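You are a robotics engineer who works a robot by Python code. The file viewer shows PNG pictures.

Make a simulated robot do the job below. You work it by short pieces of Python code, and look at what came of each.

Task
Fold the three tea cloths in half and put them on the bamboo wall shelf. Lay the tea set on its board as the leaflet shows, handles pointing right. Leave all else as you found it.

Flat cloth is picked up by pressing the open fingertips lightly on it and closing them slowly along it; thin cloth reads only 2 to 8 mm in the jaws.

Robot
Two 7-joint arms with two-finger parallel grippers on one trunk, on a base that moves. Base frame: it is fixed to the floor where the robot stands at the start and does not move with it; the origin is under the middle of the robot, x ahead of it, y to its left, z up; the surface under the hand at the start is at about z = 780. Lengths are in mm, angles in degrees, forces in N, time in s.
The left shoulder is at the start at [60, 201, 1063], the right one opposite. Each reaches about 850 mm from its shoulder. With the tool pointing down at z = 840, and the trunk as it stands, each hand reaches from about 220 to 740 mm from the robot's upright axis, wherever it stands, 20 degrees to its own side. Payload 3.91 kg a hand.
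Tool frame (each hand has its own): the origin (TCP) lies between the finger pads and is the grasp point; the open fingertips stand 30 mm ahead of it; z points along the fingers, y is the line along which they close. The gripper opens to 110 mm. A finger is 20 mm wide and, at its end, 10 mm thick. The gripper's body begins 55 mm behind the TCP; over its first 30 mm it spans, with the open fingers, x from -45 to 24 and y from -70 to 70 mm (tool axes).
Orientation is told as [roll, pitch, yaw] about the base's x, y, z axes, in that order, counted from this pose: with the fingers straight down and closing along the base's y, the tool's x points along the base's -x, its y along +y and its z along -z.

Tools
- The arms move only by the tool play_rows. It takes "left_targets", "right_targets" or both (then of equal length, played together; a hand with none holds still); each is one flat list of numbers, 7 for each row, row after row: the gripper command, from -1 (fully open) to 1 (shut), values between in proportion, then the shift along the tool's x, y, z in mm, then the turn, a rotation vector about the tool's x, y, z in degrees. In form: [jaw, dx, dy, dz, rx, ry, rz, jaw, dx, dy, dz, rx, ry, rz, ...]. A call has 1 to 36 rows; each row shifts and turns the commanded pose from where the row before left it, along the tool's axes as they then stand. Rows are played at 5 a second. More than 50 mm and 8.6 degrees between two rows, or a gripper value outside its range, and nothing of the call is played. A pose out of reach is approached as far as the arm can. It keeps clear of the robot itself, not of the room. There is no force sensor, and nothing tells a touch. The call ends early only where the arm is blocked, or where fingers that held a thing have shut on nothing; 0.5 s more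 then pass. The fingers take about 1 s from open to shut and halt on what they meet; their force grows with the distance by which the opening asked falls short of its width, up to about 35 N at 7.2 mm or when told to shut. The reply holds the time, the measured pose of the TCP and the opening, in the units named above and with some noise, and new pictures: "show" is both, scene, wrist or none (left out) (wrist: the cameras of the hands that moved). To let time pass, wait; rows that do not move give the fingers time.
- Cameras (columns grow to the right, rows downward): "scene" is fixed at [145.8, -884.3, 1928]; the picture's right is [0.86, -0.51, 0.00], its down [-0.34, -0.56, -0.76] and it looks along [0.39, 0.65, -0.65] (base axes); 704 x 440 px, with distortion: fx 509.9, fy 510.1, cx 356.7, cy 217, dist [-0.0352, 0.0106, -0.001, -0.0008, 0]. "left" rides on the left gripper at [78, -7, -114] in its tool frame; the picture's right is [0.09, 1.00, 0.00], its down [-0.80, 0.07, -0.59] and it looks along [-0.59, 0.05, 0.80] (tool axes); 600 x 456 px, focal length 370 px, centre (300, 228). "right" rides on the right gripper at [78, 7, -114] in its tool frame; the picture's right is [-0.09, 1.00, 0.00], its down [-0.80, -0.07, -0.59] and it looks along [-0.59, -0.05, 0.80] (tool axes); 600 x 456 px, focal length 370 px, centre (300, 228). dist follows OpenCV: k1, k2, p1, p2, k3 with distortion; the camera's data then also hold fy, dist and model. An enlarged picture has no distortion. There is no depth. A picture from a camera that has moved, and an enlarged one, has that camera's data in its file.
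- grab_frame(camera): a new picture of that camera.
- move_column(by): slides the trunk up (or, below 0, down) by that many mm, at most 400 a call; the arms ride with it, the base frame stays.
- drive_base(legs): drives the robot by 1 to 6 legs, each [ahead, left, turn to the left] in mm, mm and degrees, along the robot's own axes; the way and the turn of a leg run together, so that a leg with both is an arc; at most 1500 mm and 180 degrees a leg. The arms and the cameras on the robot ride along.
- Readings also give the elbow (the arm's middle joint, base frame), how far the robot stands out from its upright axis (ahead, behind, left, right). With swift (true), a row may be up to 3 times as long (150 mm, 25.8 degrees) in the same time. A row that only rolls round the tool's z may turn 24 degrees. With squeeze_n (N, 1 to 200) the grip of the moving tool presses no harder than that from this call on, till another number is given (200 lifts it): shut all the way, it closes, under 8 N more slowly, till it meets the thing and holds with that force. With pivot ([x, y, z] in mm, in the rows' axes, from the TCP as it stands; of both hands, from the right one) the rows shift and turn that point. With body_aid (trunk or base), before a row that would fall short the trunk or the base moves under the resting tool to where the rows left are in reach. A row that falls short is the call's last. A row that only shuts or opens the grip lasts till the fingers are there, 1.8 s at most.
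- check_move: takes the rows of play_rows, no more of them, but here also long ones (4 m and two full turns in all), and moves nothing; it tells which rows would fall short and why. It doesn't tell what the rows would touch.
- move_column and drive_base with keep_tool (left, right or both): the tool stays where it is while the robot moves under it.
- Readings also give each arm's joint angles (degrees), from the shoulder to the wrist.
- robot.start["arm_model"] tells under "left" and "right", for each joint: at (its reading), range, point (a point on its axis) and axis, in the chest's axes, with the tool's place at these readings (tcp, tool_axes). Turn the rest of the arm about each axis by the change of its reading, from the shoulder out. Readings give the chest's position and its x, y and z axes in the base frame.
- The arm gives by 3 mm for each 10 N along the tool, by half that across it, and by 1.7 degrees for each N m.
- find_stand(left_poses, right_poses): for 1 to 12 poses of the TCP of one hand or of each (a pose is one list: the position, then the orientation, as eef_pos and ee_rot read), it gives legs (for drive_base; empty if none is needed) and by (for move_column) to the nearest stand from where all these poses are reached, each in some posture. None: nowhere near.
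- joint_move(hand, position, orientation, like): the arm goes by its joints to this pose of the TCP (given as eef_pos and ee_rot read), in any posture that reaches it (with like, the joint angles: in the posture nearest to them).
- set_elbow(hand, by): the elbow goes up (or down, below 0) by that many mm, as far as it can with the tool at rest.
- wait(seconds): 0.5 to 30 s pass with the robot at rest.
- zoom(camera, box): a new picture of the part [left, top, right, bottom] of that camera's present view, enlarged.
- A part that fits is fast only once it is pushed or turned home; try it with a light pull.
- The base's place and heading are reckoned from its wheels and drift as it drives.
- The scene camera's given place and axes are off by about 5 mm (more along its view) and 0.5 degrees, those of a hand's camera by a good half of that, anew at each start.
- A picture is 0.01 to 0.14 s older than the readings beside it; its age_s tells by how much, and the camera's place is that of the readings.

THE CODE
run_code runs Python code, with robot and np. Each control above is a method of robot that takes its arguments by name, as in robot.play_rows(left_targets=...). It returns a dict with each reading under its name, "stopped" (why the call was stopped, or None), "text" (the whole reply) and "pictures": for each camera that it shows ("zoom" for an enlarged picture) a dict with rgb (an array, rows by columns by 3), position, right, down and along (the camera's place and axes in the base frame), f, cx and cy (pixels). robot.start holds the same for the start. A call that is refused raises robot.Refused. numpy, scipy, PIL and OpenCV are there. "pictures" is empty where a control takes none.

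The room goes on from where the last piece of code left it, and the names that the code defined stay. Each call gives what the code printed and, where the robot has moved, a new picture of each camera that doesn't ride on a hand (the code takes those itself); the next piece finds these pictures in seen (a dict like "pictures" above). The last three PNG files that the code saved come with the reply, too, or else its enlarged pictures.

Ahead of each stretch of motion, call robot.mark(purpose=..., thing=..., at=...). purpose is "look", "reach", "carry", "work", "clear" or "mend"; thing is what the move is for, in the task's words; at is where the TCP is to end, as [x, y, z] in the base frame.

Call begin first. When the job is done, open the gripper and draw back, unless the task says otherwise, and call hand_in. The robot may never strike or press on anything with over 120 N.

Request:
begin()

```text
The code runs in /workdir/runs/start0.
t: 0.0
left_eef_pos: [485.4, 313.1, 1044.4]
left_ee_rot: [0.0, 0.1, -0.1]
left_finger_gap: 110.0
left_joint angles: [3.6, 22.5, -2.5, 85.9, -20.2, 70.6, 0.6]
left_elbow: [189.0, 316.0, 1354.0]
right_eef_pos: [424.1, -138.6, 974.0]
right_ee_rot: [0.0, 0.0, -0.1]
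right_finger_gap: 110.0
right_joint angles: [-13.9, 26.2, 1.7, 107.4, -24.9, 54.6, 31.5]
right_elbow: [205.0, -272.0, 1360.0]
trunk travel left (down, up): [-507.0, 83.0]
robot x, y, heading: [-0.3, 3.3, -0.1]
stands out: [530.0, 290.0, 380.0, 340.0]
chest position: [2.0, 0.5, 1063.1]
chest axes: [[1.0, 0.0, -0.0019], [0.0, 1.0, -0.0004], [0.0019, 0.0004, 1.0]]
at 0 s; pictures: scene
```

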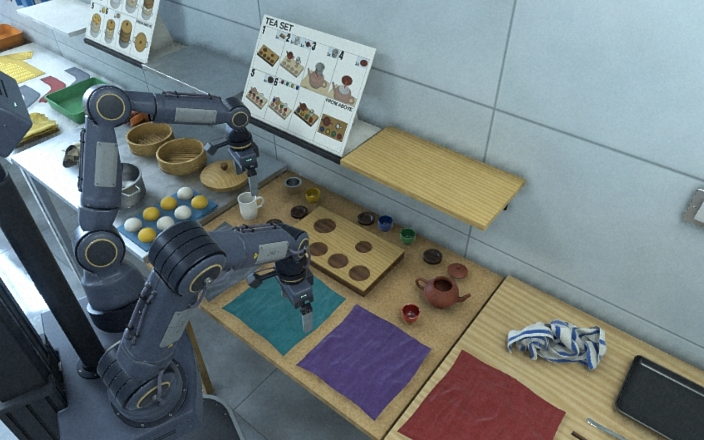

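```python
from PIL import Image
import cv2
def save(p,name):
    Image.fromarray(p['rgb'] if isinstance(p,dict) else p).save(name)
print(robot.start.keys())
r=robot.zoom(camera='scene',box=[235,5,385,165])
p=r['pictures']['zoom']; print(p['rgb'].shape,{k:v for k,v in p.items() if k!='rgb'})
save(p,'leaf.png')
r=robot.zoom(camera='scene',box=[220,160,500,335]); save(r['pictures']['zoom'],'set.png')
r=robot.zoom(camera='scene',box=[170,190,600,440]); save(r['pictures']['zoom'],'cl.png')
print(robot.start['arm_model'])
```

```text
dict_keys(['stopped', 'text', 't', 'left_eef_pos', 'left_ee_rot', 'left_finger_gap', 'left_joint angles', 'left_elbow', 'right_eef_pos', 'right_ee_rot', 'right_finger_gap', 'right_joint angles', 'right_elbow', 'trunk travel left (down, up)', 'robot x, y, heading', 'stands out', 'chest position', 'chest axes', 'pictures', 'arm_model'])
(442, 704, 3) {'position': array([ 145.8, -884.3, 1928. ]), 'right': array([ 0.8581, -0.5135,  0.    ]), 'down': array([-0.3354, -0.5604, -0.7573]), 'along': array([ 0.3888,  0.6498, -0.6531]), 'f': 1397.3, 'cx': 480.5, 'cy': 584.1, 'age_s': 0.132}
{'left': {'at': [3.65, 22.46, -2.46, 85.9, -20.18, 70.64, 0.57], 'range': [[-129.0, 129.0], [-84.0, 118.0], [-147.0, 147.0], [2.0, 152.0], [-164.0, 164.0], [-115.0, 115.0], [-172.0, 172.0]], 'point': [[58.3, 145.9, -150.8], [58.0, 201.0, 0.4], [96.5, 235.4, 87.7], [186.3, 315.7, 291.3], [280.6, 314.6, 258.4], [480.9, 312.3, 188.6], [481.1, 312.3, 118.6]], 'axis': [[-0.0018, 0.3426, 0.9395], [-0.0629, 0.9376, -0.342], [-0.3797, -0.3394, -0.8606], [-0.1025, 0.94, -0.3255], [-0.9443, 0.0109, 0.3291], [0.0117, 0.9999, 0.0002], [-0.0026, -0.0002, 1.0]], 'slides': [False, False, False, False, False, False, False], 'tcp': [481.5, 312.4, -16.4], 'tool_axes': [[-1.0, 0.0017, -0.0026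], [0.0017, 1.0, 0.0002], [0.0026, 0.0002, -1.0]]}, 'right': {'at': [-13.93, 26.2, 1.65, 107.4, -24.88, 54.58, 31.52], 'range': [[-129.0, 129.0], [-84.0, 118.0], [-147.0, 147.0], [2.0, 152.0], [-164.0, 164.0], [-115.0, 115.0], [-172.0, 172.0]], 'point': [[58.3, -146.6, -150.9], [58.0, -201.8, 0.3], [101.3, -222.9, 89.5], [202.3, -272.1, 297.7], [271.9, -229.7, 240.1], [419.8, -139.4, 117.6], [420.0, -139.4, 47.6]], 'axis': [[0.0018, 0.3432, -0.9393], [-0.2414, 0.9116, 0.3327], [0.4269, -0.2081, 0.8801], [-0.2665, 0.901, 0.3423], [0.697, 0.4254, -0.5772], [-0.5218, 0.853, -0.0014], [0.0032, 0.0003, -1.0]], 'slides': [False, False, False, False, False, False, False], 'tcp': [420.4, -139.3, -87.4], 'tool_axes': [[-1.0, 0.0012, -0.0032], [0.0012, 1.0, 0.0003], [0.0032, 0.0003, -1.0]]}}
at 0 s; pictures: leaf.png, set.png, cl.png
```

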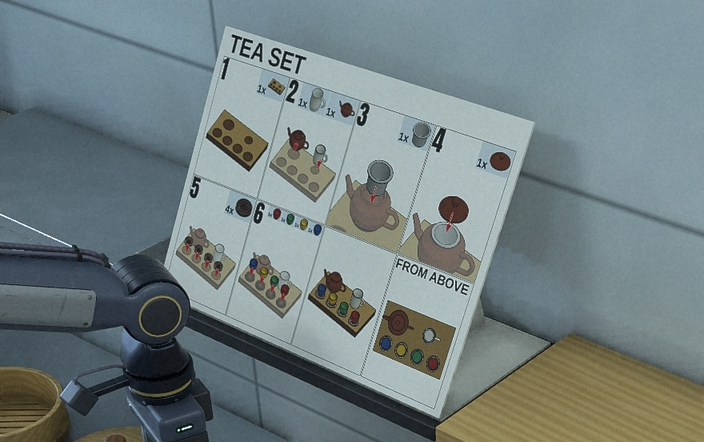

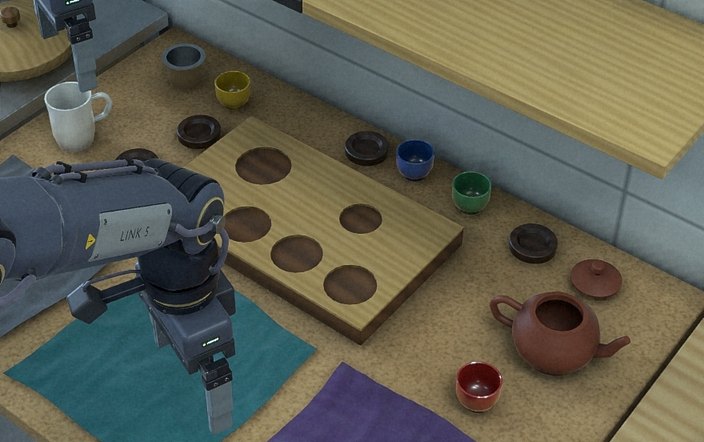

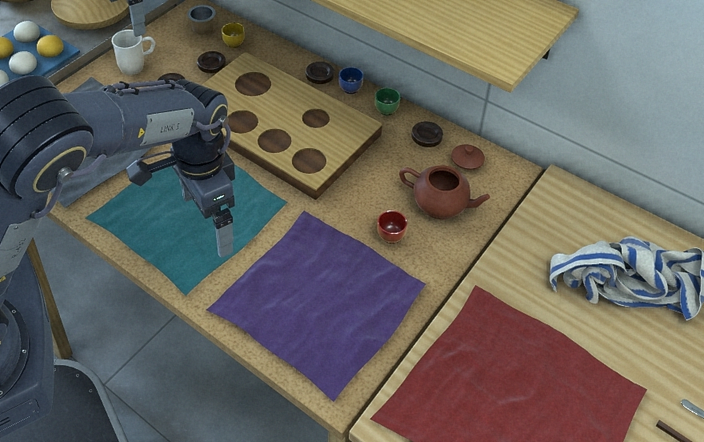

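```python
r=robot.zoom(camera='scene',box=[300,85,365,150]); save(r['pictures']['zoom'],'leaf1.png')
r=robot.grab_frame(camera='left'); L0=r['pictures']['left']; save(L0,'L.png')
r=robot.grab_frame(camera='right'); R0=r['pictures']['right']; save(R0,'R.png')
print({k:v for k,v in L0.items() if k!='rgb'})
print({k:v for k,v in robot.start['pictures']['scene'].items() if k!='rgb'})
```

```text
{'position': array([ 408.3,  306.1, 1158.8]), 'right': array([-8.770e-02,  9.962e-01, -8.000e-04]), 'down': array([0.8005, 0.071 , 0.5953]), 'along': array([ 0.593 ,  0.0515, -0.8036]), 'f': 369.7, 'cx': 300.0, 'cy': 228.0, 'age_s': 0.13}
{'position': array([ 145.8, -884.3, 1928. ]), 'right': array([ 0.8581, -0.5135,  0.    ]), 'down': array([-0.3354, -0.5604, -0.7573]), 'along': array([ 0.3888,  0.6498, -0.6531]), 'f': 509.9, 'cx': 356.7, 'cy': 217.0, 'fy': 510.1, 'dist': array([-0.0352,  0.0106, -0.001 , -0.0008,  0.    ]), 'model': 'radial', 'age_s': 0.132}
at 0 s; pictures: leaf1.png, L.png, R.png
```

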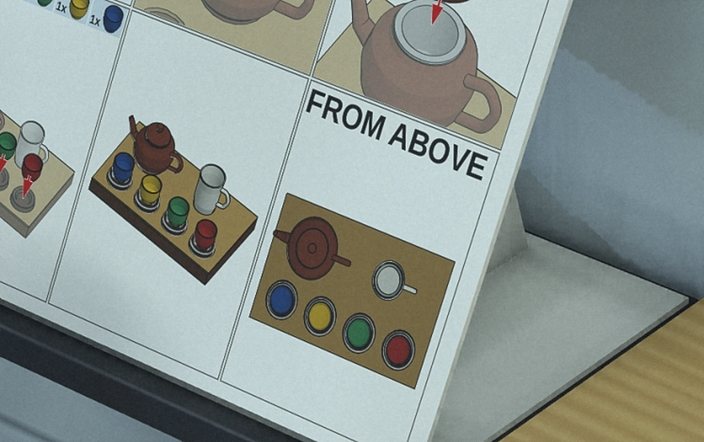

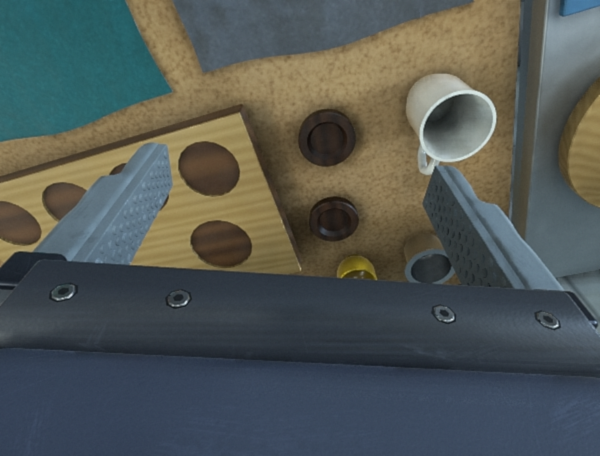

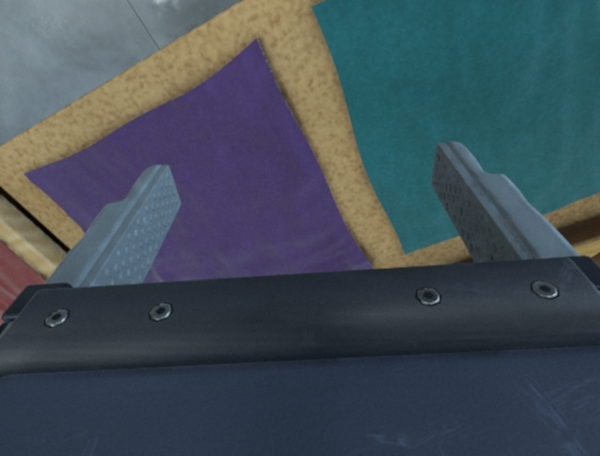

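```python
from scipy.spatial.transform import Rotation as Rot
np.set_printoptions(precision=1,suppress=True,linewidth=150)
def camK(p):
    return np.array([[p['f'],0,p['cx']],[0,p.get('fy',p['f']),p['cy']],[0,0,1.]])
def ray(p,u,v):
    d=p.get('dist',None)
    if d is not None:
        xy=cv2.undistortPoints(np.array([[[u,v]]],float),camK(p),np.array(d,float))[0,0]
    else: xy=[(u-p['cx'])/p['f'],(v-p['cy'])/p['f']]
    return np.array(p['along'])+xy[0]*np.array(p['right'])+xy[1]*np.array(p['down'])
def onz(p,u,v,z):
    d=ray(p,u,v);o=np.array(p['position']);return o+d*(z-o[2])/d[2]
def proj(p,P):
    P=np.asarray(P,float);q=P-np.array(p['position'])
    z=q@np.array(p['along']);x=(q@np.array(p['right']))/z;y=(q@np.array(p['down']))/z
    d=p.get('dist',None)
    if d is not None:
        k1,k2,p1,p2,k3=d;r2=x*x+y*y;f=1+k1*r2+k2*r2**2+k3*r2**3
        x,y=x*f+2*p1*x*y+p2*(r2+2*x*x),y*f+p1*(r2+2*y*y)+2*p2*x*y
    return np.stack([x*p['f']+p['cx'],y*p.get('fy',p['f'])+p['cy']],-1)
def tri(obs):
    A=np.zeros((3,3));b=np.zeros(3)
    for p,u,v in obs:
        d=ray(p,u,v);d/=np.linalg.norm(d);M=np.eye(3)-np.outer(d,d);A+=M;b+=M@np.array(p['position'])
    X=np.linalg.solve(A,b)
    return X,[np.round(proj(p,X)-[u,v],1) for p,u,v in obs]
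def ortho(p,z,x0,x1,y0,y1,s=1.0,grid=50):
    # picture: up=+x, left=+y
    xs=np.arange(x1,x0,-1/s);ys=np.arange(y1,y0,-1/s)
    Y,X=np.meshgrid(ys,xs);P=np.stack([X,Y,np.full_like(X,z)],-1)
    uv=proj(p,P).astype(np.float32)
    im=cv2.remap(p['rgb'],uv[...,0],uv[...,1],cv2.INTER_CUBIC)
    if grid:
        for x in range(int(np.ceil(x0/grid))*grid,int(x1)+1,grid):
            r=int((x1-x)*s);cv2.line(im,(0,r),(8,r),(255,255,0),1);cv2.putText(im,str(x),(10,r+4),0,0.35,(255,255,0),1)
        for y in range(int(np.ceil(y0/grid))*grid,int(y1)+1,grid):
            c=int((y1-y)*s);cv2.line(im,(c,0),(c,8),(255,255,0),1);cv2.putText(im,str(y),(c-12,20),0,0.35,(255,255,0),1)
        for x in range(int(np.ceil(x0/grid))*grid,int(x1)+1,grid):
            for y in range(int(np.ceil(y0/grid))*grid,int(y1)+1,grid):
                cv2.circle(im,(int((y1-y)*s),int((x1-x)*s)),1,(255,255,0),-1)
    return im
def Z(box,cam='scene'):
    return robot.zoom(camera=cam,box=list(box))['pictures']['zoom']
S0=robot.start['pictures']['scene']
zz=Z([150,130,620,440])
save(ortho(zz,780,100,1000,-700,700,0.9,100),'o.png')
save(ortho(L0,780,200,800,-100,700,1.2),'oL.png')
save(ortho(R0,780,100,600,-500,200,1.2),'oR.png')
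```

```text
at 0 s; pictures: o.png, oL.png, oR.png
```

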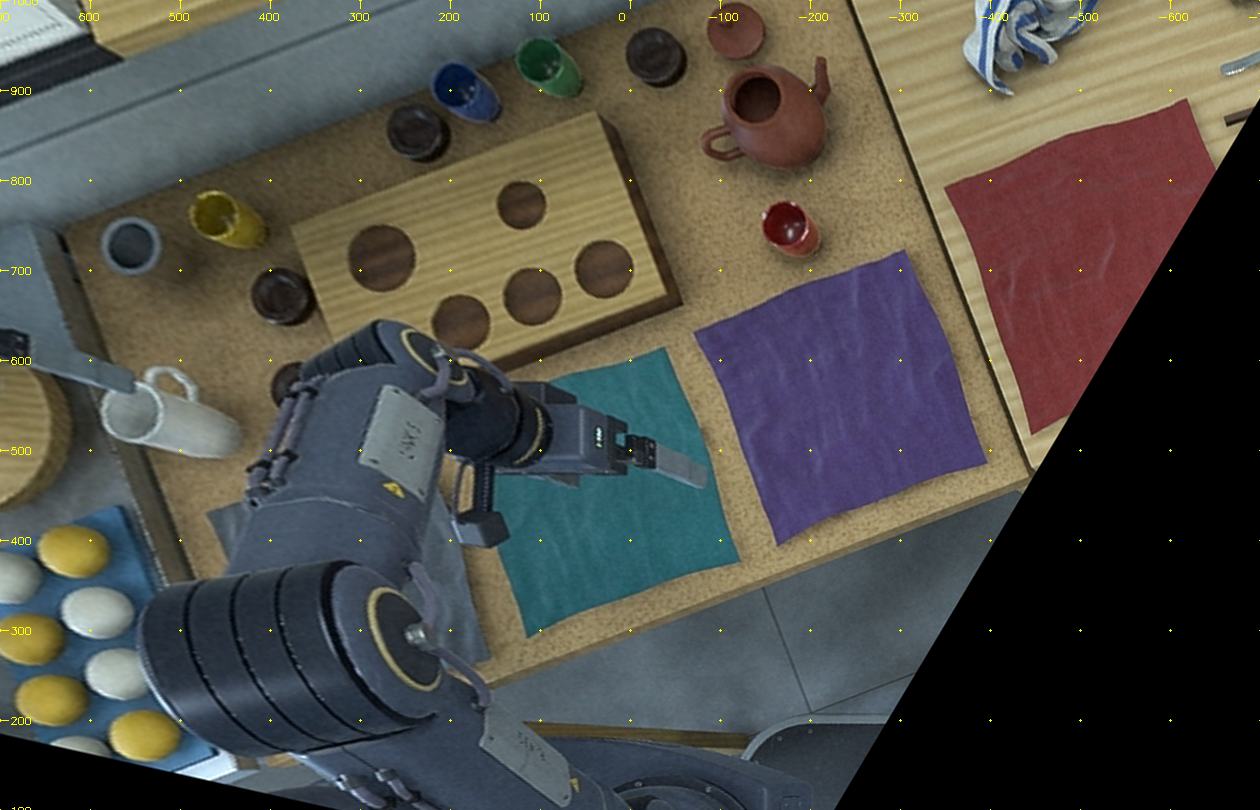

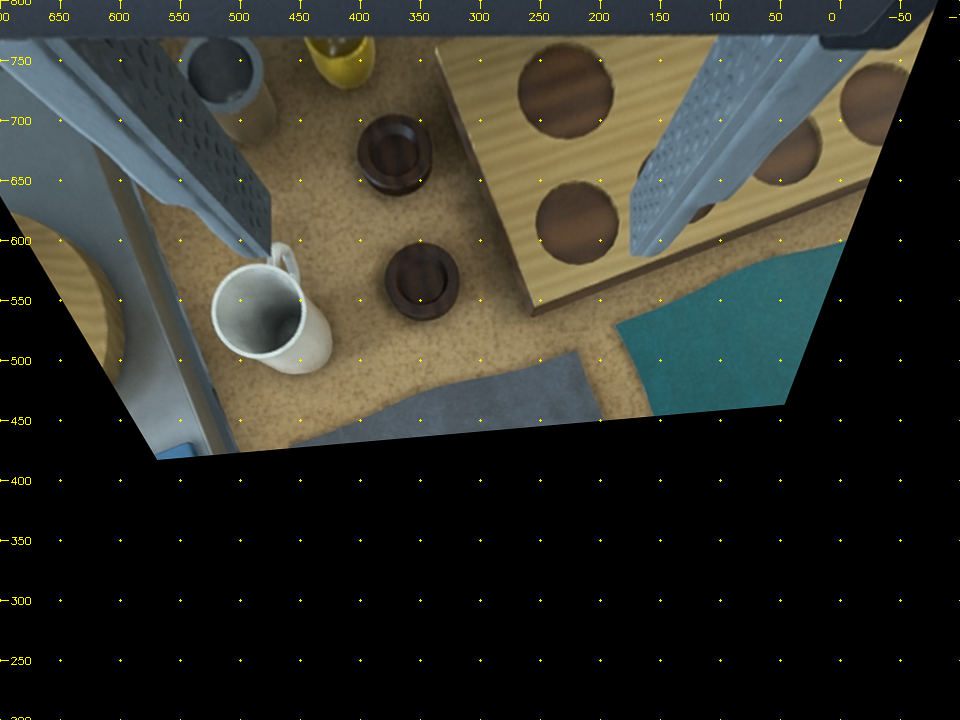

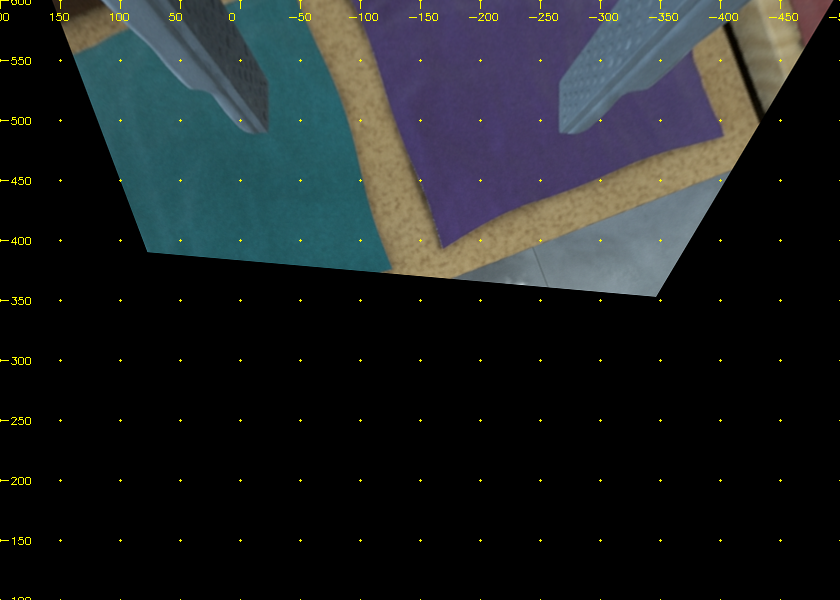

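```python
zs=Z([330,110,540,241]); save(zs,'shelf.png')
save(Z([245,25,335,85]),'leaf2.png')
save(Z([235,65,325,125]),'leaf3.png')
```

```text
at 0 s; pictures: shelf.png, leaf2.png, leaf3.png
```

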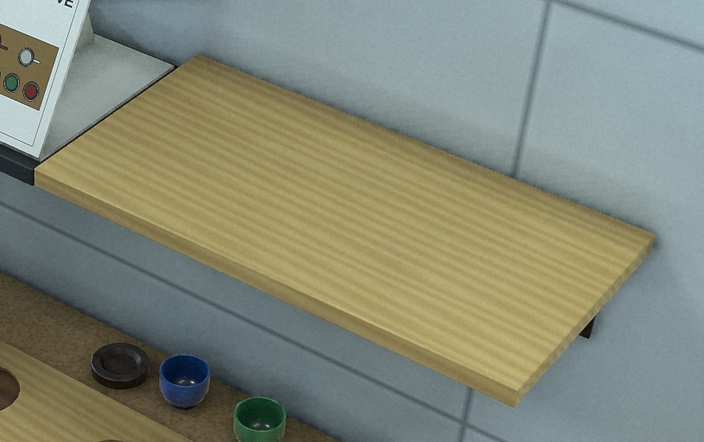

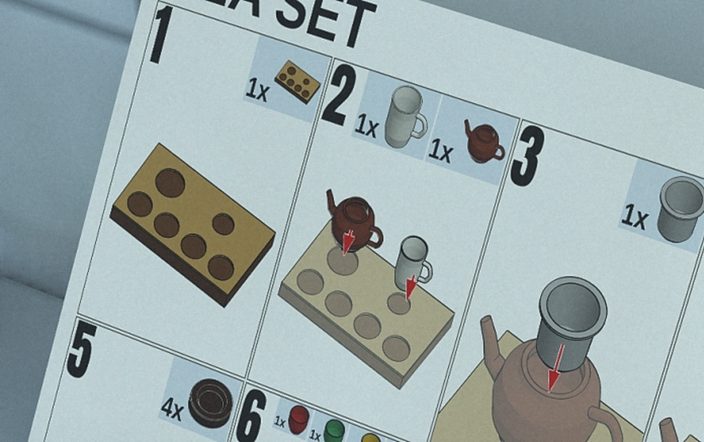

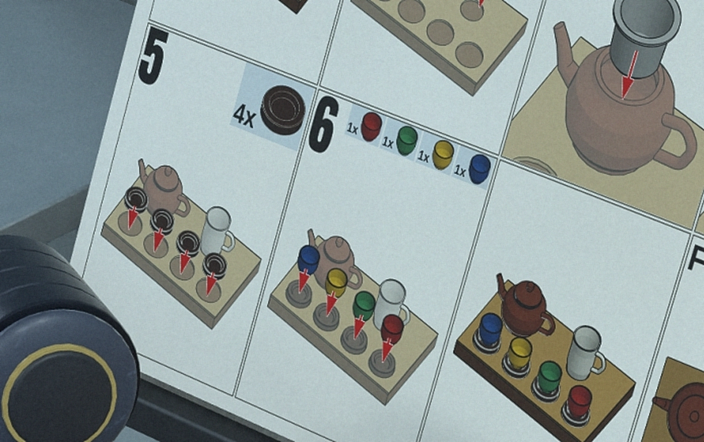

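```python
zA=Z([215,250,365,370]); save(zA,'a.png')
zR=Z([200,0,440,270],'right'); save(zR,'b.png')
zL=Z([140,20,400,290],'left'); save(zL,'c.png')
```

```text
at 0 s; pictures: a.png, b.png, c.png
```

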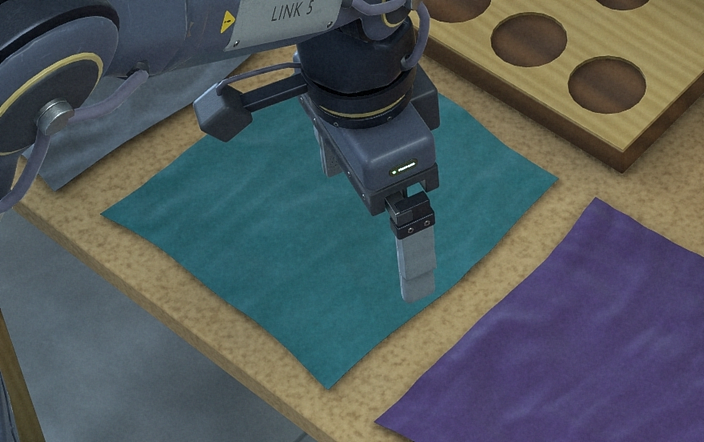

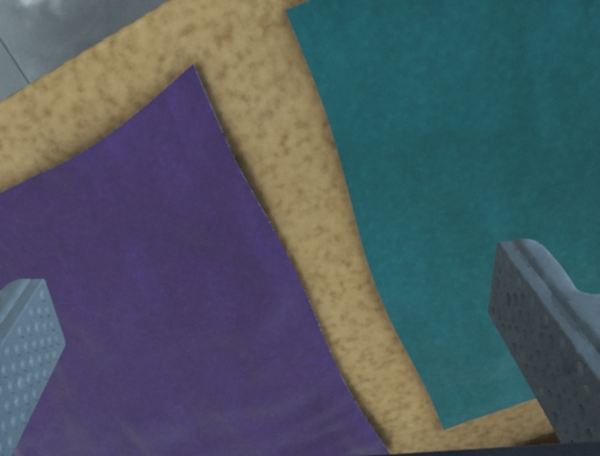

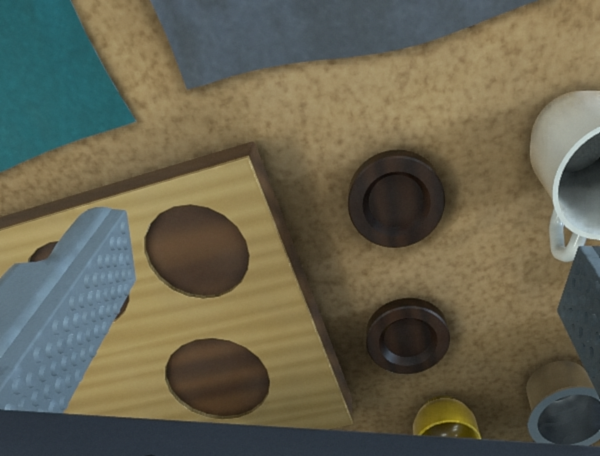

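```python
print(tri([(zA,375,421),(zR,194,65)]))
print(tri([(zA,329,389),(zR,288,11)]))
print(tri([(zA,558,178),(zR,443,430)]))
zB=Z([270,165,420,305]); save(zB,'a.png')
for z in (780,):
    print('purple',[onz(zA,*q,z) for q in [(375,421),(596,197)]],'teal',[onz(zA,*q,z) for q in [(101,214),(329,389),(558,178)]])
zC=Z([380,225,520,335]); save(zC,'b.png')
zD=Z([225,160,340,240]); save(zD,'c.png')
```

```text
(array([ 393. , -167.4,  785.5]), [array([-0.3,  0.2]), array([0.1, 0.3])])
(array([ 376.7, -125.2,  782.9]), [array([-0.4,  0.2]), array([0. , 0.6])])
(array([613.5, -42.6, 785.6]), [array([-0.1,  0. ]), array([-0., -0.])])
purple [array([ 394.3, -164. ,  780. ]), array([631.8, -70.6, 780. ])] teal [array([291.4, 113.3, 780. ]), array([ 377.5, -123.3,  780. ]), array([615.8, -38.5, 780. ])]
at 0 s; pictures: a.png, b.png, c.png
```

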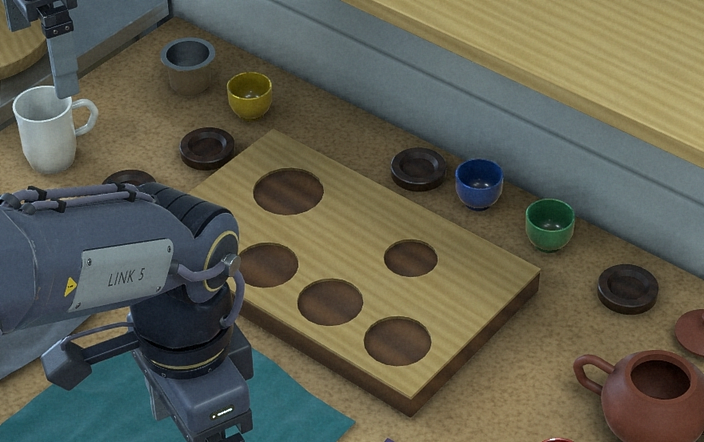

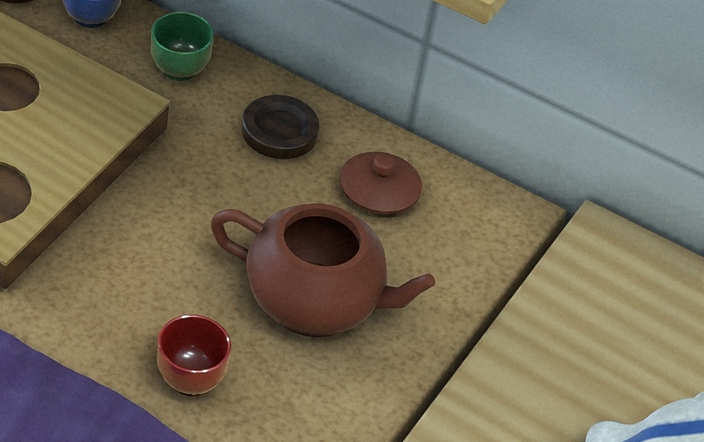

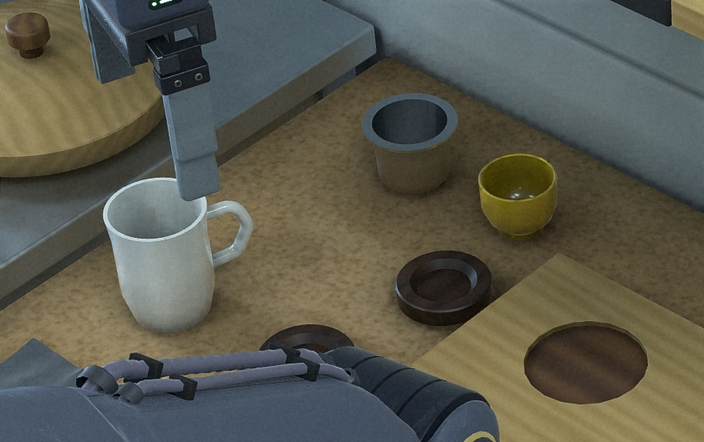

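```python
zt=781
BR=onz(zC,566,211,zt);BL=onz(zD,384,56,zt);print(BR,BL, np.degrees(np.arctan2(BR[0]-BL[0],BL[1]-BR[1])),np.linalg.norm(BR-BL))
print('neigh',onz(zC,587,200,zt))
f1=onz(zA,20,205,zt);f2=onz(zA,328,432,zt);print(f1,f2,np.degrees(np.arctan2(f2[0]-f1[0],f1[1]-f2[1])))
for z in (1050,1080,1110,1140,1170):
    c=[onz(zs,*q,z) for q in [(35,169),(518,392),(656,238),(197,54)]]
    print(z,c,np.linalg.norm(c[0]-c[1]),np.linalg.norm(c[1]-c[2]),np.degrees(np.arctan2(c[1][0]-c[0][0],c[0][1]-c[1][1])))
```

```text
[1066.8 -214.7  781. ] [744.  629.8 781. ] 20.917961831139106 904.0158923848342
neigh [1088.4 -214.5  781. ]
[239.8 153.7 781. ] [ 361.9 -155.6  781. ] 21.542556578606987
1050 [array([ 762.7,  242.2, 1050. ]), array([ 933.8, -214.1, 1050. ]), array([1170.7, -124. , 1050. ]), array([1001.3,  335.1, 1050. ])] 487.27574635236476 253.49149625362213 20.545631301162388
1080 [array([ 741.7,  203.7, 1080. ]), array([ 906.8, -237. , 1080. ]), array([1135.7, -150. , 1080. ]), array([ 972.1,  293.5, 1080. ])] 470.6262333790493 244.83005560714278 20.545631301162427
1110 [array([ 720.6,  165.2, 1110. ]), array([ 879.9, -259.9, 1110. ]), array([1100.7, -175.9, 1110. ]), array([ 942.9,  251.8, 1110. ])] 453.976720405734 236.16861496066394 20.54563130116241
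1140 [array([ 699.5,  126.7, 1140. ]), array([ 853. , -282.8, 1140. ]), array([1065.6, -201.9, 1140. ]), array([ 913.6,  210.1, 1140. ])] 437.32720743241833 227.5071743141848 20.5456313011624
1170 [array([ 678.4,   88.2, 1170. ]), array([ 826.1, -305.7, 1170. ]), array([1030.6, -227.9, 1170. ]), array([ 884.4,  168.5, 1170. ])] 420.677694459103 218.84573366770545 20.54563130116244
at 0 s; pictures: none, as the robot has not moved
```

```python
zE=Z([0,200,400,440]); save(zE,'a.png')
save(ortho(zE,0,-300,900,-300,1200,0.6,100),'b.png')
save(Z([0,40,260,300]),'c.png')
```

```text
at 0 s; pictures: a.png, b.png, c.png
```

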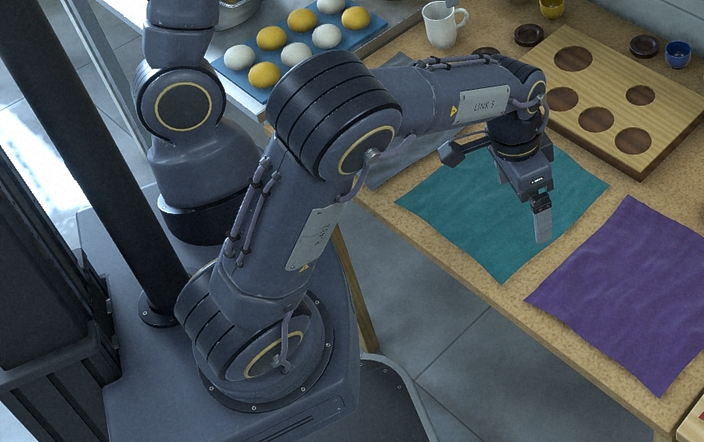

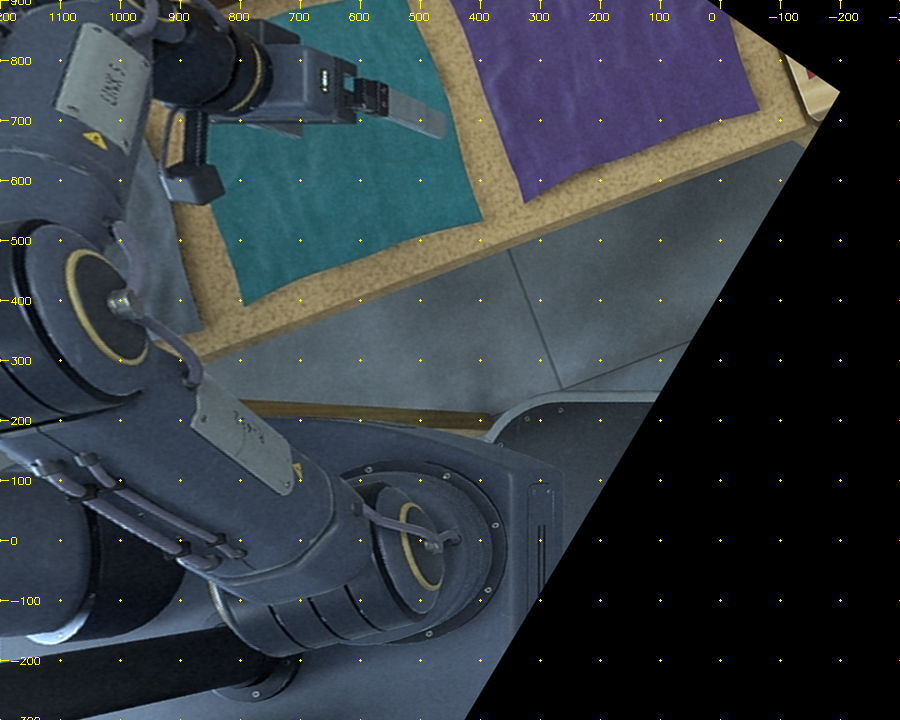

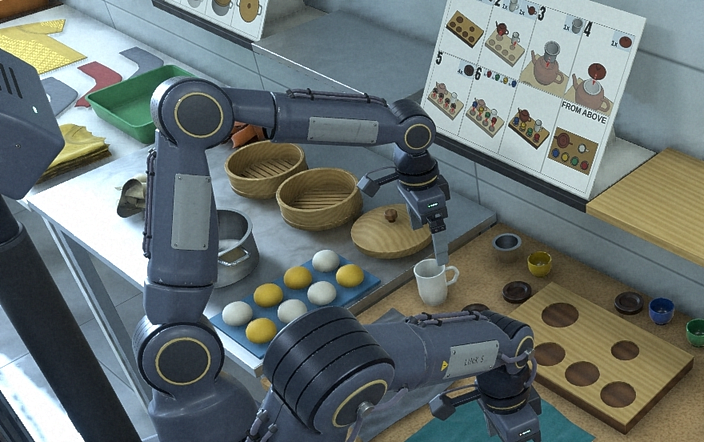

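```python
TH=np.radians(20.8)
Wd=np.array([np.cos(TH),np.sin(TH),0]);Vd=np.array([-np.sin(TH),np.cos(TH),0]);Zd=np.array([0,0,1.])
def T(P): P=np.asarray(P,float);return np.stack([P@Wd,P@Vd,P[...,2]],-1)
def B(w,v,z): return w*Wd+v*Vd+z*Zd
for z in (820,860,900):
    print(z,[onz(zE,*q,z) for q in [(358,385),(353,330),(335,240),(105,385),(80,210),(159,311),(265,350)]])
for z in (150,250,350):
    print('base',z,[onz(zE,*q,z) for q in [(385,355),(405,375),(438,440),(360,352)]])
print('leg',onz(zE,378,352,0),onz(zE,335,225,300),onz(zE,335,225,400))
AM=robot.start['arm_model']
def fk(side,q,all=False):
    m=AM[side];R=np.eye(3);t=np.zeros(3);pts=[];axs=[]
    for i in range(7):
        a=np.array(m['axis'][i]);a=a/np.linalg.norm(a);p=np.array(m['point'][i])
        pts.append(R@p+t);axs.append(R@a)
        Ri=Rot.from_rotvec(a*np.radians(q[i]-m['at'][i])).as_matrix()
        t=R@(p-Ri@p)+t;R=R@Ri
    P=R@np.array(m['tcp'])+t;Rt=R@np.array(m['tool_axes']).T
    return (P,Rt,np.array(pts),np.array(axs)) if all else (P,Rt)
print(fk('left',AM['left']['at']))
save(Z([60,270,260,440]),'a.png')
```

```text
820 [array([ 140.9, -193.1,  820. ]), array([ 160.4, -110.2,  820. ]), array([184.3,  53.9, 820. ]), array([-147.4,  -20.6,  820. ]), array([-143.9,  317.5,  820. ]), array([-67.2,  61.1, 820. ]), array([ 47.4, -78.1, 820. ])]
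860 [array([ 141.1, -218.1,  860. ]), array([ 159.9, -138.1,  860. ]), array([182.9,  20. , 860. ]), array([-136.8,  -51.8,  860. ]), array([-133.5,  274.1,  860. ]), array([-59.5,  27. , 860. ]), array([  50.9, -107.2,  860. ])]
900 [array([ 141.3, -243. ,  900. ]), array([ 159.4, -166.1,  900. ]), array([181.6, -13.8, 900. ]), array([-126.2,  -83. ,  900. ]), array([-123. ,  230.7,  900. ]), array([-51.8,  -7.2, 900. ]), array([  54.5, -136.3,  900. ])]
base 150 [array([210.5, 262.3, 150. ]), array([231.8, 195.1, 150. ]), array([240.2,  26.2, 150. ]), array([165.8, 297.4, 150. ])]
base 250 [array([206.9, 197.8, 250. ]), array([227. , 134.4, 250. ]), array([234.9, -25. , 250. ]), array([164.6, 231. , 250. ])]
base 350 [array([203.2, 133.3, 350. ]), array([222.1,  73.7, 350. ]), array([229.6, -76.3, 350. ]), array([163.5, 164.5, 350. ])]
leg [204.2 375.1   0. ] [214.8 535.4 300. ] [210.6 448.2 400. ]
(array([481.5, 312.4, -16.4]), array([[-1.,  0.,  0.],
       [ 0.,  1.,  0.],
       [-0.,  0., -1.]]))
at 0 s; pictures: a.png
```

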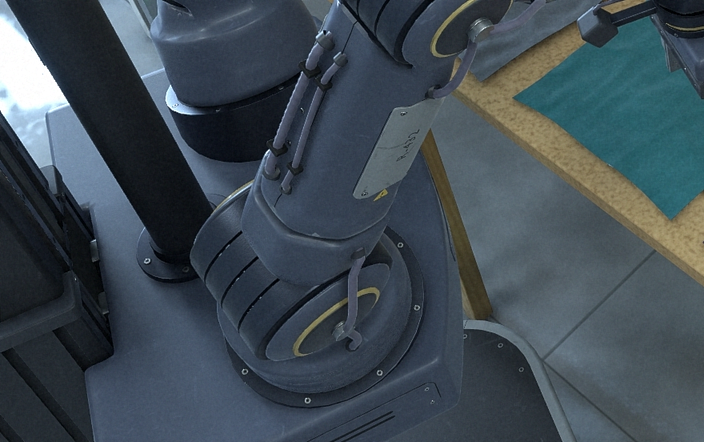

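```python
zP=Z([400,250,490,320]); 
def big(p,name,k=2,box=None):
    im=p['rgb'] if isinstance(p,dict) else p
    if box: im=im[box[1]:box[3],box[0]:box[2]]
    im=cv2.resize(im,None,fx=k,fy=k,interpolation=cv2.INTER_CUBIC); save(im,name)
save(zP,'a.png')
print(zP['f'])
print('board',[T(onz(zB,*q,806)) for q in [(274,128),(541,269),(412,398)]],T(onz(zB,412,417,781)))
print('rec',[T(onz(zB,*q,806)) for q in [(288,191),(411,258),(330,302),(397,341)]])
print(tri([(zB,288,191),(zL,217,378)]))
print('coaster',tri([(zB,207,145),(zL,408,338)]))
print('mug',tri([(zD,156,209),(L0,458,126)]))
print('strainer',tri([(zD,410,122),(L0,431,268)]))
```

```text
3196.4
board [array([812.1,  64.1, 806. ]), array([ 811.1, -290.2,  806. ]), array([ 598.7, -292.2,  806. ])] [ 597.7 -293.2  781. ]
rec [array([743.1, -16.2, 806. ]), array([ 743.4, -179.1,  806. ]), array([ 646. , -154.8,  806. ]), array([ 645.9, -237.7,  806. ])]
(array([693.6, 236.5, 817.1]), [array([-0.8,  1.1]), array([0.2, 1.7])])
coaster (array([663.1, 369.6, 795.8]), [array([-1.1,  1.5]), array([0.3, 2.7])])
mug (array([512.4, 445.8, 863.9]), [array([-3.,  2.]), array([-0.5,  2.5])])
strainer (array([702.2, 492.8, 825.9]), [array([-1. ,  2.3]), array([0.4, 1.2])])
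at 0 s; pictures: a.png
```

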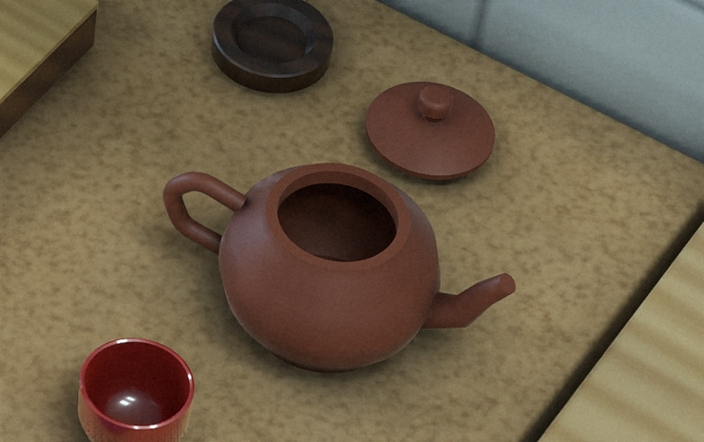

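```python
from scipy.spatial.transform import Slerp
from scipy.optimize import least_squares
RD=np.diag([-1.,1,-1])
def Rz(a): return Rot.from_euler('z',a,degrees=True).as_matrix()
def R_of(e): return Rot.from_euler('xyz',e,degrees=True).as_matrix()@RD
def e_of(R): return Rot.from_matrix(R@RD.T).as_euler('xyz',degrees=True)
THd=20.8
def ori(yaw=0,tilt=0,dirn=0):
    # table frame: yaw of the hand, then fingers tilted by 'tilt' toward heading 'dirn'
    a=np.radians(THd+dirn);ax=np.array([np.sin(a),-np.cos(a),0])
    return Rot.from_rotvec(ax*np.radians(tilt)).as_matrix()@Rz(THd+yaw)@RD
def ik(side,P,R,chestP,chestR,q0):
    Pl=chestR.T@(P-chestP);Rl=chestR.T@R;rg=np.array(AM[side]['range'])
    def f(q):
        p,r=fk(side,q);return np.r_[p-Pl,200*Rot.from_matrix(r@Rl.T).as_rotvec(),0.01*(q-q0)]
    s=least_squares(f,np.clip(q0,rg[:,0]+3.1,rg[:,1]-3.1),bounds=(rg[:,0]+3,rg[:,1]-3))
    return s.x,np.linalg.norm(s.fun[:6])
def tip(w,v,z,R): return B(w,v,z)-30*R[:,2]
for sv in (-170,-230):
  cP=B(77,sv,1146);cR=Rz(THd);print('stand',sv)
  for side,sg in (('left',1),('right',-1)):
    q=np.array(AM[side]['at'])
    for nm,(w,v,z,t) in dict(teal=(437,-127,781,0),grey=(432,165,781,0),purple=(438,-417,781,0),up=(600,-320,1280,40),far=(893,-320,1245,65),near=(760,-320,1150,50)).items():
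        R=ori(-90*sg,t);q,e=ik(side,tip(w,v+sg*95,z,R),R,cP,cR,q);print(side,nm,q.round(),round(e,1))
```

```text
stand -170
left teal [ -1.  60.   2. 118. -84.  21.  -4.] 0.0
left grey [ 53.  48.  16. 105. -65.  29. -76.] 0.0
left purple [-29.  83.  19.  84. -58.  43.  -3.] 0.0
left up [-33.  32.  24.  76. -59.  72. -27.] 0.0
left far [-27.  69.  14.  26. -73.  44. -41.] 0.0
left near [-28.  51.  10.  69. -74.  46. -18.] 0.0
right teal [-16.  66.   1. 113. -70.  22.  -3.] 0.0
right grey [-38.  91.  22.  65. -50.  51.  -8.] 0.0
right purple [ 31.  49.   1. 113. -68.  19. -55.] 0.0
right up [ 11.   2.  23.  93. -32.  51. -72.] 0.0
right far [  2.  45.  10.  53. -48.  22. -67.] 0.0
right near [ -0.  29.   2.  87. -50.  19. -56.] 0.0
stand -230
left teal [  8.  56.  -0. 119. -86.  20. -13.] 0.0
left grey [ 63.  50.  22.  96. -60.  35. -90.] 0.0
left purple [-22.  78.  19.  95. -67.  40.   1.] 0.0
left up [-22.  25.  29.  84. -58.  69. -30.] 0.0
left far [-19.  61.  17.  39. -78.  40. -37.] 0.0
left near [-19.  46.  14.  77. -79.  43. -18.] 0.0
right teal [-22.  70.   5. 106. -63.  26.  -3.] 0.0
right grey [-45. 100.  24.  46. -46.  59. -13.] 0.0
right purple [ 15.  52.  -8. 117. -71.  14. -40.] 0.0
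right up [ -6.   5.  17.  94. -39.  54. -59.] 0.0
right far [ -7.  46.   4.  54. -55.  23. -55.] 0.0
right near [-11.  32.  -3.  87. -59.  22. -42.] 0.0
at 0 s; pictures: none, as the robot has not moved
```

```python
ref={'zA':zA,'zB':zB,'zC':zC,'zD':zD,'zs':zs,'zP':zP,'zL':zL,'zR':zR,'L0':L0,'R0':R0}
goal=B(72,-185,0)[:2]-np.array([-0.3,3.3]);th=np.radians(20.9)
Vm=np.array([[np.sin(th),-(1-np.cos(th))],[1-np.cos(th),np.sin(th)]])/th
al=np.linalg.solve(Vm,Rz(0.1)[:2,:2]@goal);print(goal,al)
robot.mark(purpose='reach',thing='teal tea cloth',at=B(437,-32,811).tolist())
r=robot.move_column(by=80);print(r['stopped'])
r=robot.drive_base(legs=[[float(al[0]),float(al[1]),20.9]]);print(r['text'])
last=r
L1=robot.grab_frame(camera='left')['pictures']['left'];R1=robot.grab_frame(camera='right')['pictures']['right']
save(np.hstack([L1['rgb'],R1['rgb']]),'a.png')
```

```text
[ 133.3 -150.7] [ 104.6 -173.1]
None
t: 3.6
left_eef_pos: [476.0, 310.2, 1124.2]
left_ee_rot: [0.0, 0.1, 20.6]
left_finger_gap: 110.0
left_joint angles: [3.7, 22.5, -2.3, 85.8, -20.2, 70.8, 0.6]
left_elbow: [197.0, 209.0, 1433.0]
right_eef_pos: [578.2, -134.0, 1053.6]
right_ee_rot: [0.0, 0.1, 20.6]
right_finger_gap: 110.0
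right_joint angles: [-13.9, 26.2, 1.7, 107.3, -24.8, 54.7, 31.5]
right_elbow: [420.0, -336.0, 1440.0]
trunk travel left (down, up): [-587.0, 3.0]
robot x, y, heading: [132.1, -154.7, 20.7]
stands out: [530.0, 290.0, 380.0, 340.0]
chest position: [134.4, -153.0, 1142.4]
chest axes: [[0.9354, 0.3535, -0.0021], [-0.3535, 0.9354, -0.0002], [0.0019, 0.0009, 1.0]]
at 4 s; pictures: scene, a.png
```

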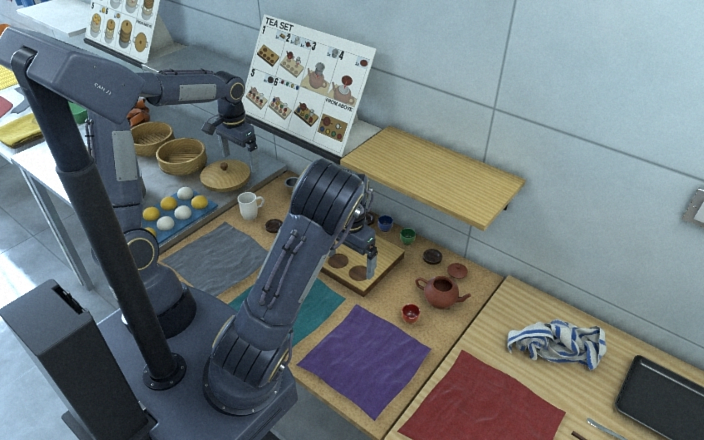

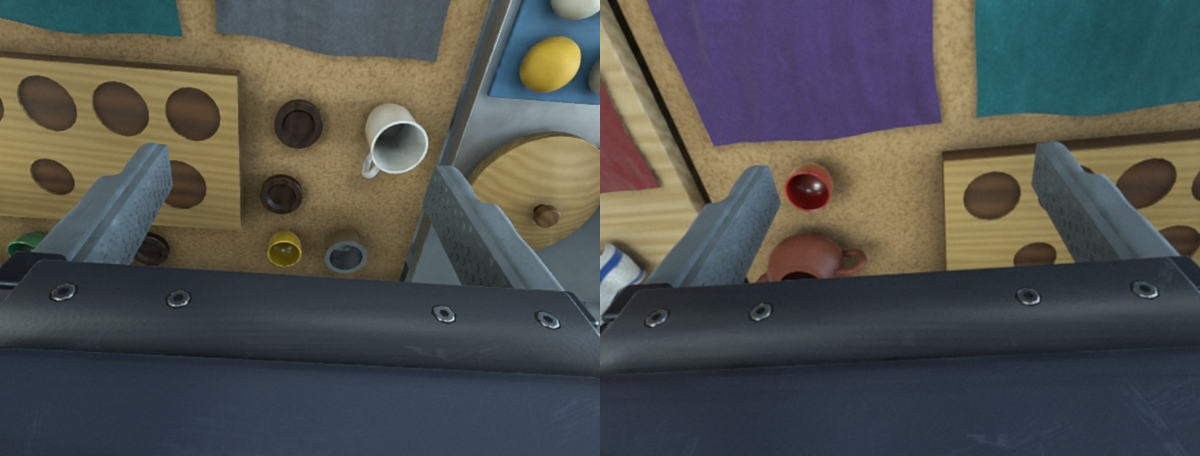

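```python
def orthoT(p,z,w0,w1,v0,v1,s=1.0,grid=50,raw=False):
    ws=w1-np.arange(int((w1-w0)*s))/s;vs=v1-np.arange(int((v1-v0)*s))/s
    Vv,Ww=np.meshgrid(vs,ws);P=Ww[...,None]*Wd+Vv[...,None]*Vd+z*Zd
    uv=proj(p,P).astype(np.float32)
    uv[((P-np.array(p['position']))@np.array(p['along']))<1]=-100
    im=cv2.remap(p['rgb'],uv[...,0],uv[...,1],cv2.INTER_CUBIC)
    if grid:
        W=[w for w in range(int(np.ceil(w0/grid))*grid,int(w1)+1,grid)];Vs=[v for v in range(int(np.ceil(v0/grid))*grid,int(v1)+1,grid)]
        for w in W: cv2.putText(im,str(w),(2,int((w1-w)*s)+4),0,0.38,(255,255,0),1)
        for v in Vs: cv2.putText(im,str(v),(int((v1-v)*s)-14,12),0,0.38,(255,255,0),1)
        for w in W:
            for v in Vs: cv2.circle(im,(int(round((v1-v)*s)),int(round((w1-w)*s))),1,(255,255,0),-1)
    return im
zG=Z([150,210,290,310]);zH=Z([285,290,445,425])
a=orthoT(zG,783,270,620,0,340,1.5);b=orthoT(zA,783,270,620,-290,20,1.5);c=orthoT(zH,783,270,620,-580,-270,1.5)
save(np.hstack([a,b,c]),'a.png')
save(orthoT(L1,783,470,950,-300,360,1.5),'b.png')
save(orthoT(R1,783,400,800,-620,-20,1.5),'c.png')
```

```text
at 4 s; pictures: a.png, b.png, c.png
```

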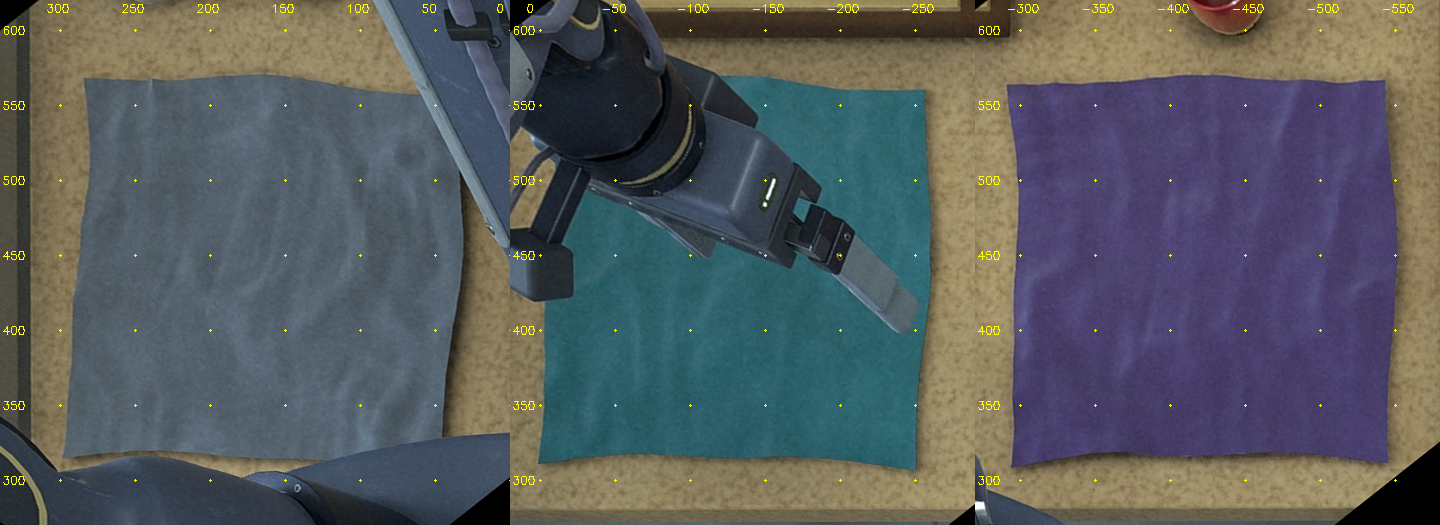

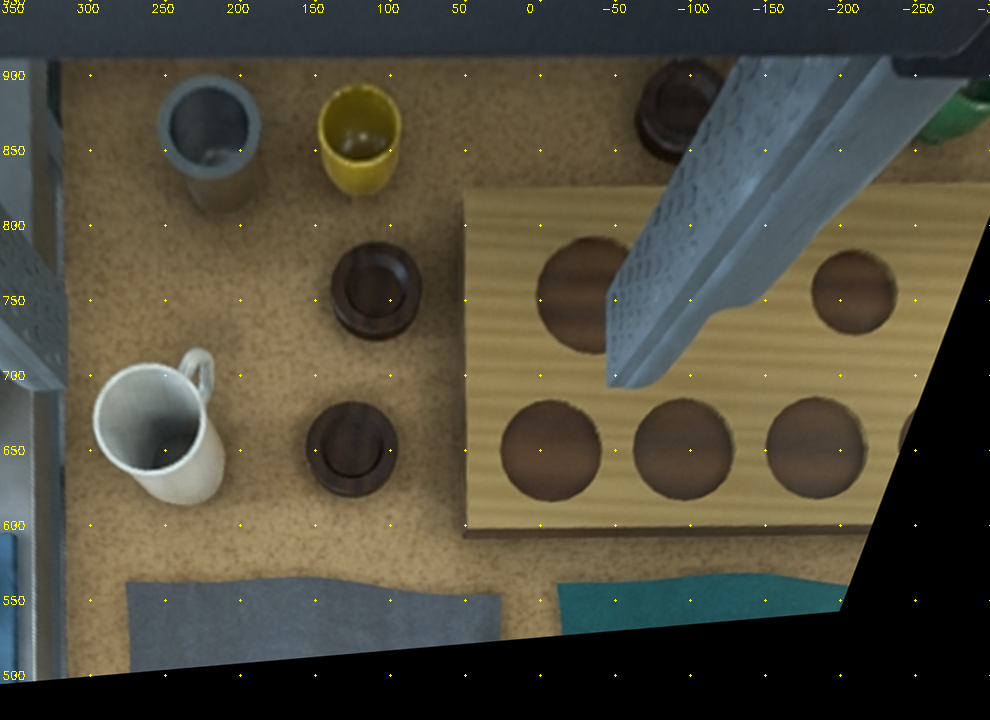

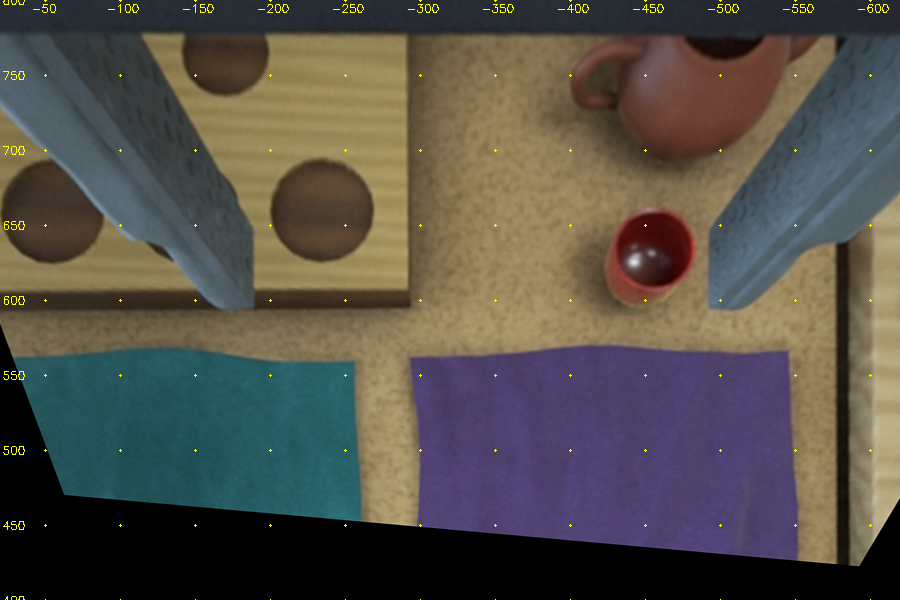

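```python
cmd={}
def sync(r,side):
    cmd[side]=[np.array(r[side+'_eef_pos'],float),R_of(r[side+'_ee_rot']),cmd[side][2] if side in cmd else 110.]
sync(last,'left');sync(last,'right')
def J(g): return float(np.clip(1-g/55.,-1,1))
def plan(keys,v=40,a=7.5,win=2.0):
    sides=list(keys);n=len(keys[sides[0]]);K={s:[tuple(cmd[s])]+[tuple(k) for k in keys[s]] for s in sides}
    ts=[0]
    for i in range(1,n+1):
        d=0.3
        for s in sides:
            p,q=K[s][i-1],K[s][i]
            d=max(d,np.linalg.norm(q[0]-p[0])/v,np.degrees(Rot.from_matrix(p[1].T@q[1]).magnitude())/a,q[3] if len(q)>3 else 0)
        ts.append(ts[-1]+d)
    ts=np.array(ts);N=int(np.ceil(ts[-1]+win-1e-6));ts*=(N-win)/ts[-1];out={}
    for s in sides:
        Ps=np.array([k[0] for k in K[s]]);G=np.array([k[2] for k in K[s]],float);sl=Slerp(ts,Rot.from_matrix(np.array([k[1] for k in K[s]])))
        L=[]
        for j in range(1,N+1):
            t=np.clip(j-np.linspace(0,win,21),0,ts[-1])
            P=np.array([np.interp(t,ts,Ps[:,c]).mean() for c in range(3)])
            L.append((P,sl(t).mean().as_matrix(),np.interp(t,ts,G).mean()))
        out[s]=L
    return out
def torows(start,L):
    P,R=start[0],start[1];o=[]
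    for p,r,g in L:
        o+=[J(g)]+list(R.T@(p-P))+list(np.degrees(Rot.from_matrix(R.T@r).as_rotvec()));P,R=p,r
    return [round(float(x),4) for x in o]
def status(r):
    for s in ('left','right'):
        P=np.array(r[s+'_eef_pos']);R=R_of(r[s+'_ee_rot'])
        print(s,'tcp',T(P),'err',T(P-cmd[s][0]),'ang',np.degrees(Rot.from_matrix(R@cmd[s][1].T).as_rotvec()),'gap',r[s+'_finger_gap'],'q',np.round(r[s+'_joint angles']),'elb',T(r[s+'_elbow']).round())
    print('t',r['t'],'stopped',r['stopped'],'chest',T(r['chest position']))
def check(pl):
    r=robot.check_move(**{s+'_targets':torows(cmd[s],pl[s][:36]) for s in pl});print(len(list(pl.values())[0]),'rows:',r['text'][:700]);return r
def play(pl,quiet=False,**kw):
    global last
    N=len(list(pl.values())[0])
    for i in range(0,N,36):
        r=robot.play_rows(**{s+'_targets':torows(cmd[s],pl[s][i:i+36]) for s in pl},**kw);last=r
        for s in pl: cmd[s]=list(pl[s][i:i+36][-1])
        if r['stopped']:
            print('STOPPED',r['text']);status(r);raise RuntimeError('stopped')
    if not quiet: status(r)
    return r
def cam(s): return robot.grab_frame(camera=s)['pictures'][s]
def both(name='a.png'):
    a,b=cam('left'),cam('right');save(np.hstack([a['rgb'],b['rgb']]),name);return a,b
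RL=ori(-90);RR=ori(90)
pl=plan({'left':[(tip(438,-32,860,RL),RL,54)],'right':[(tip(435,-225,860,RR),RR,54)]})
check(pl)
```

```text
15 rows: every row is in reach
at 4 s; pictures: scene
```

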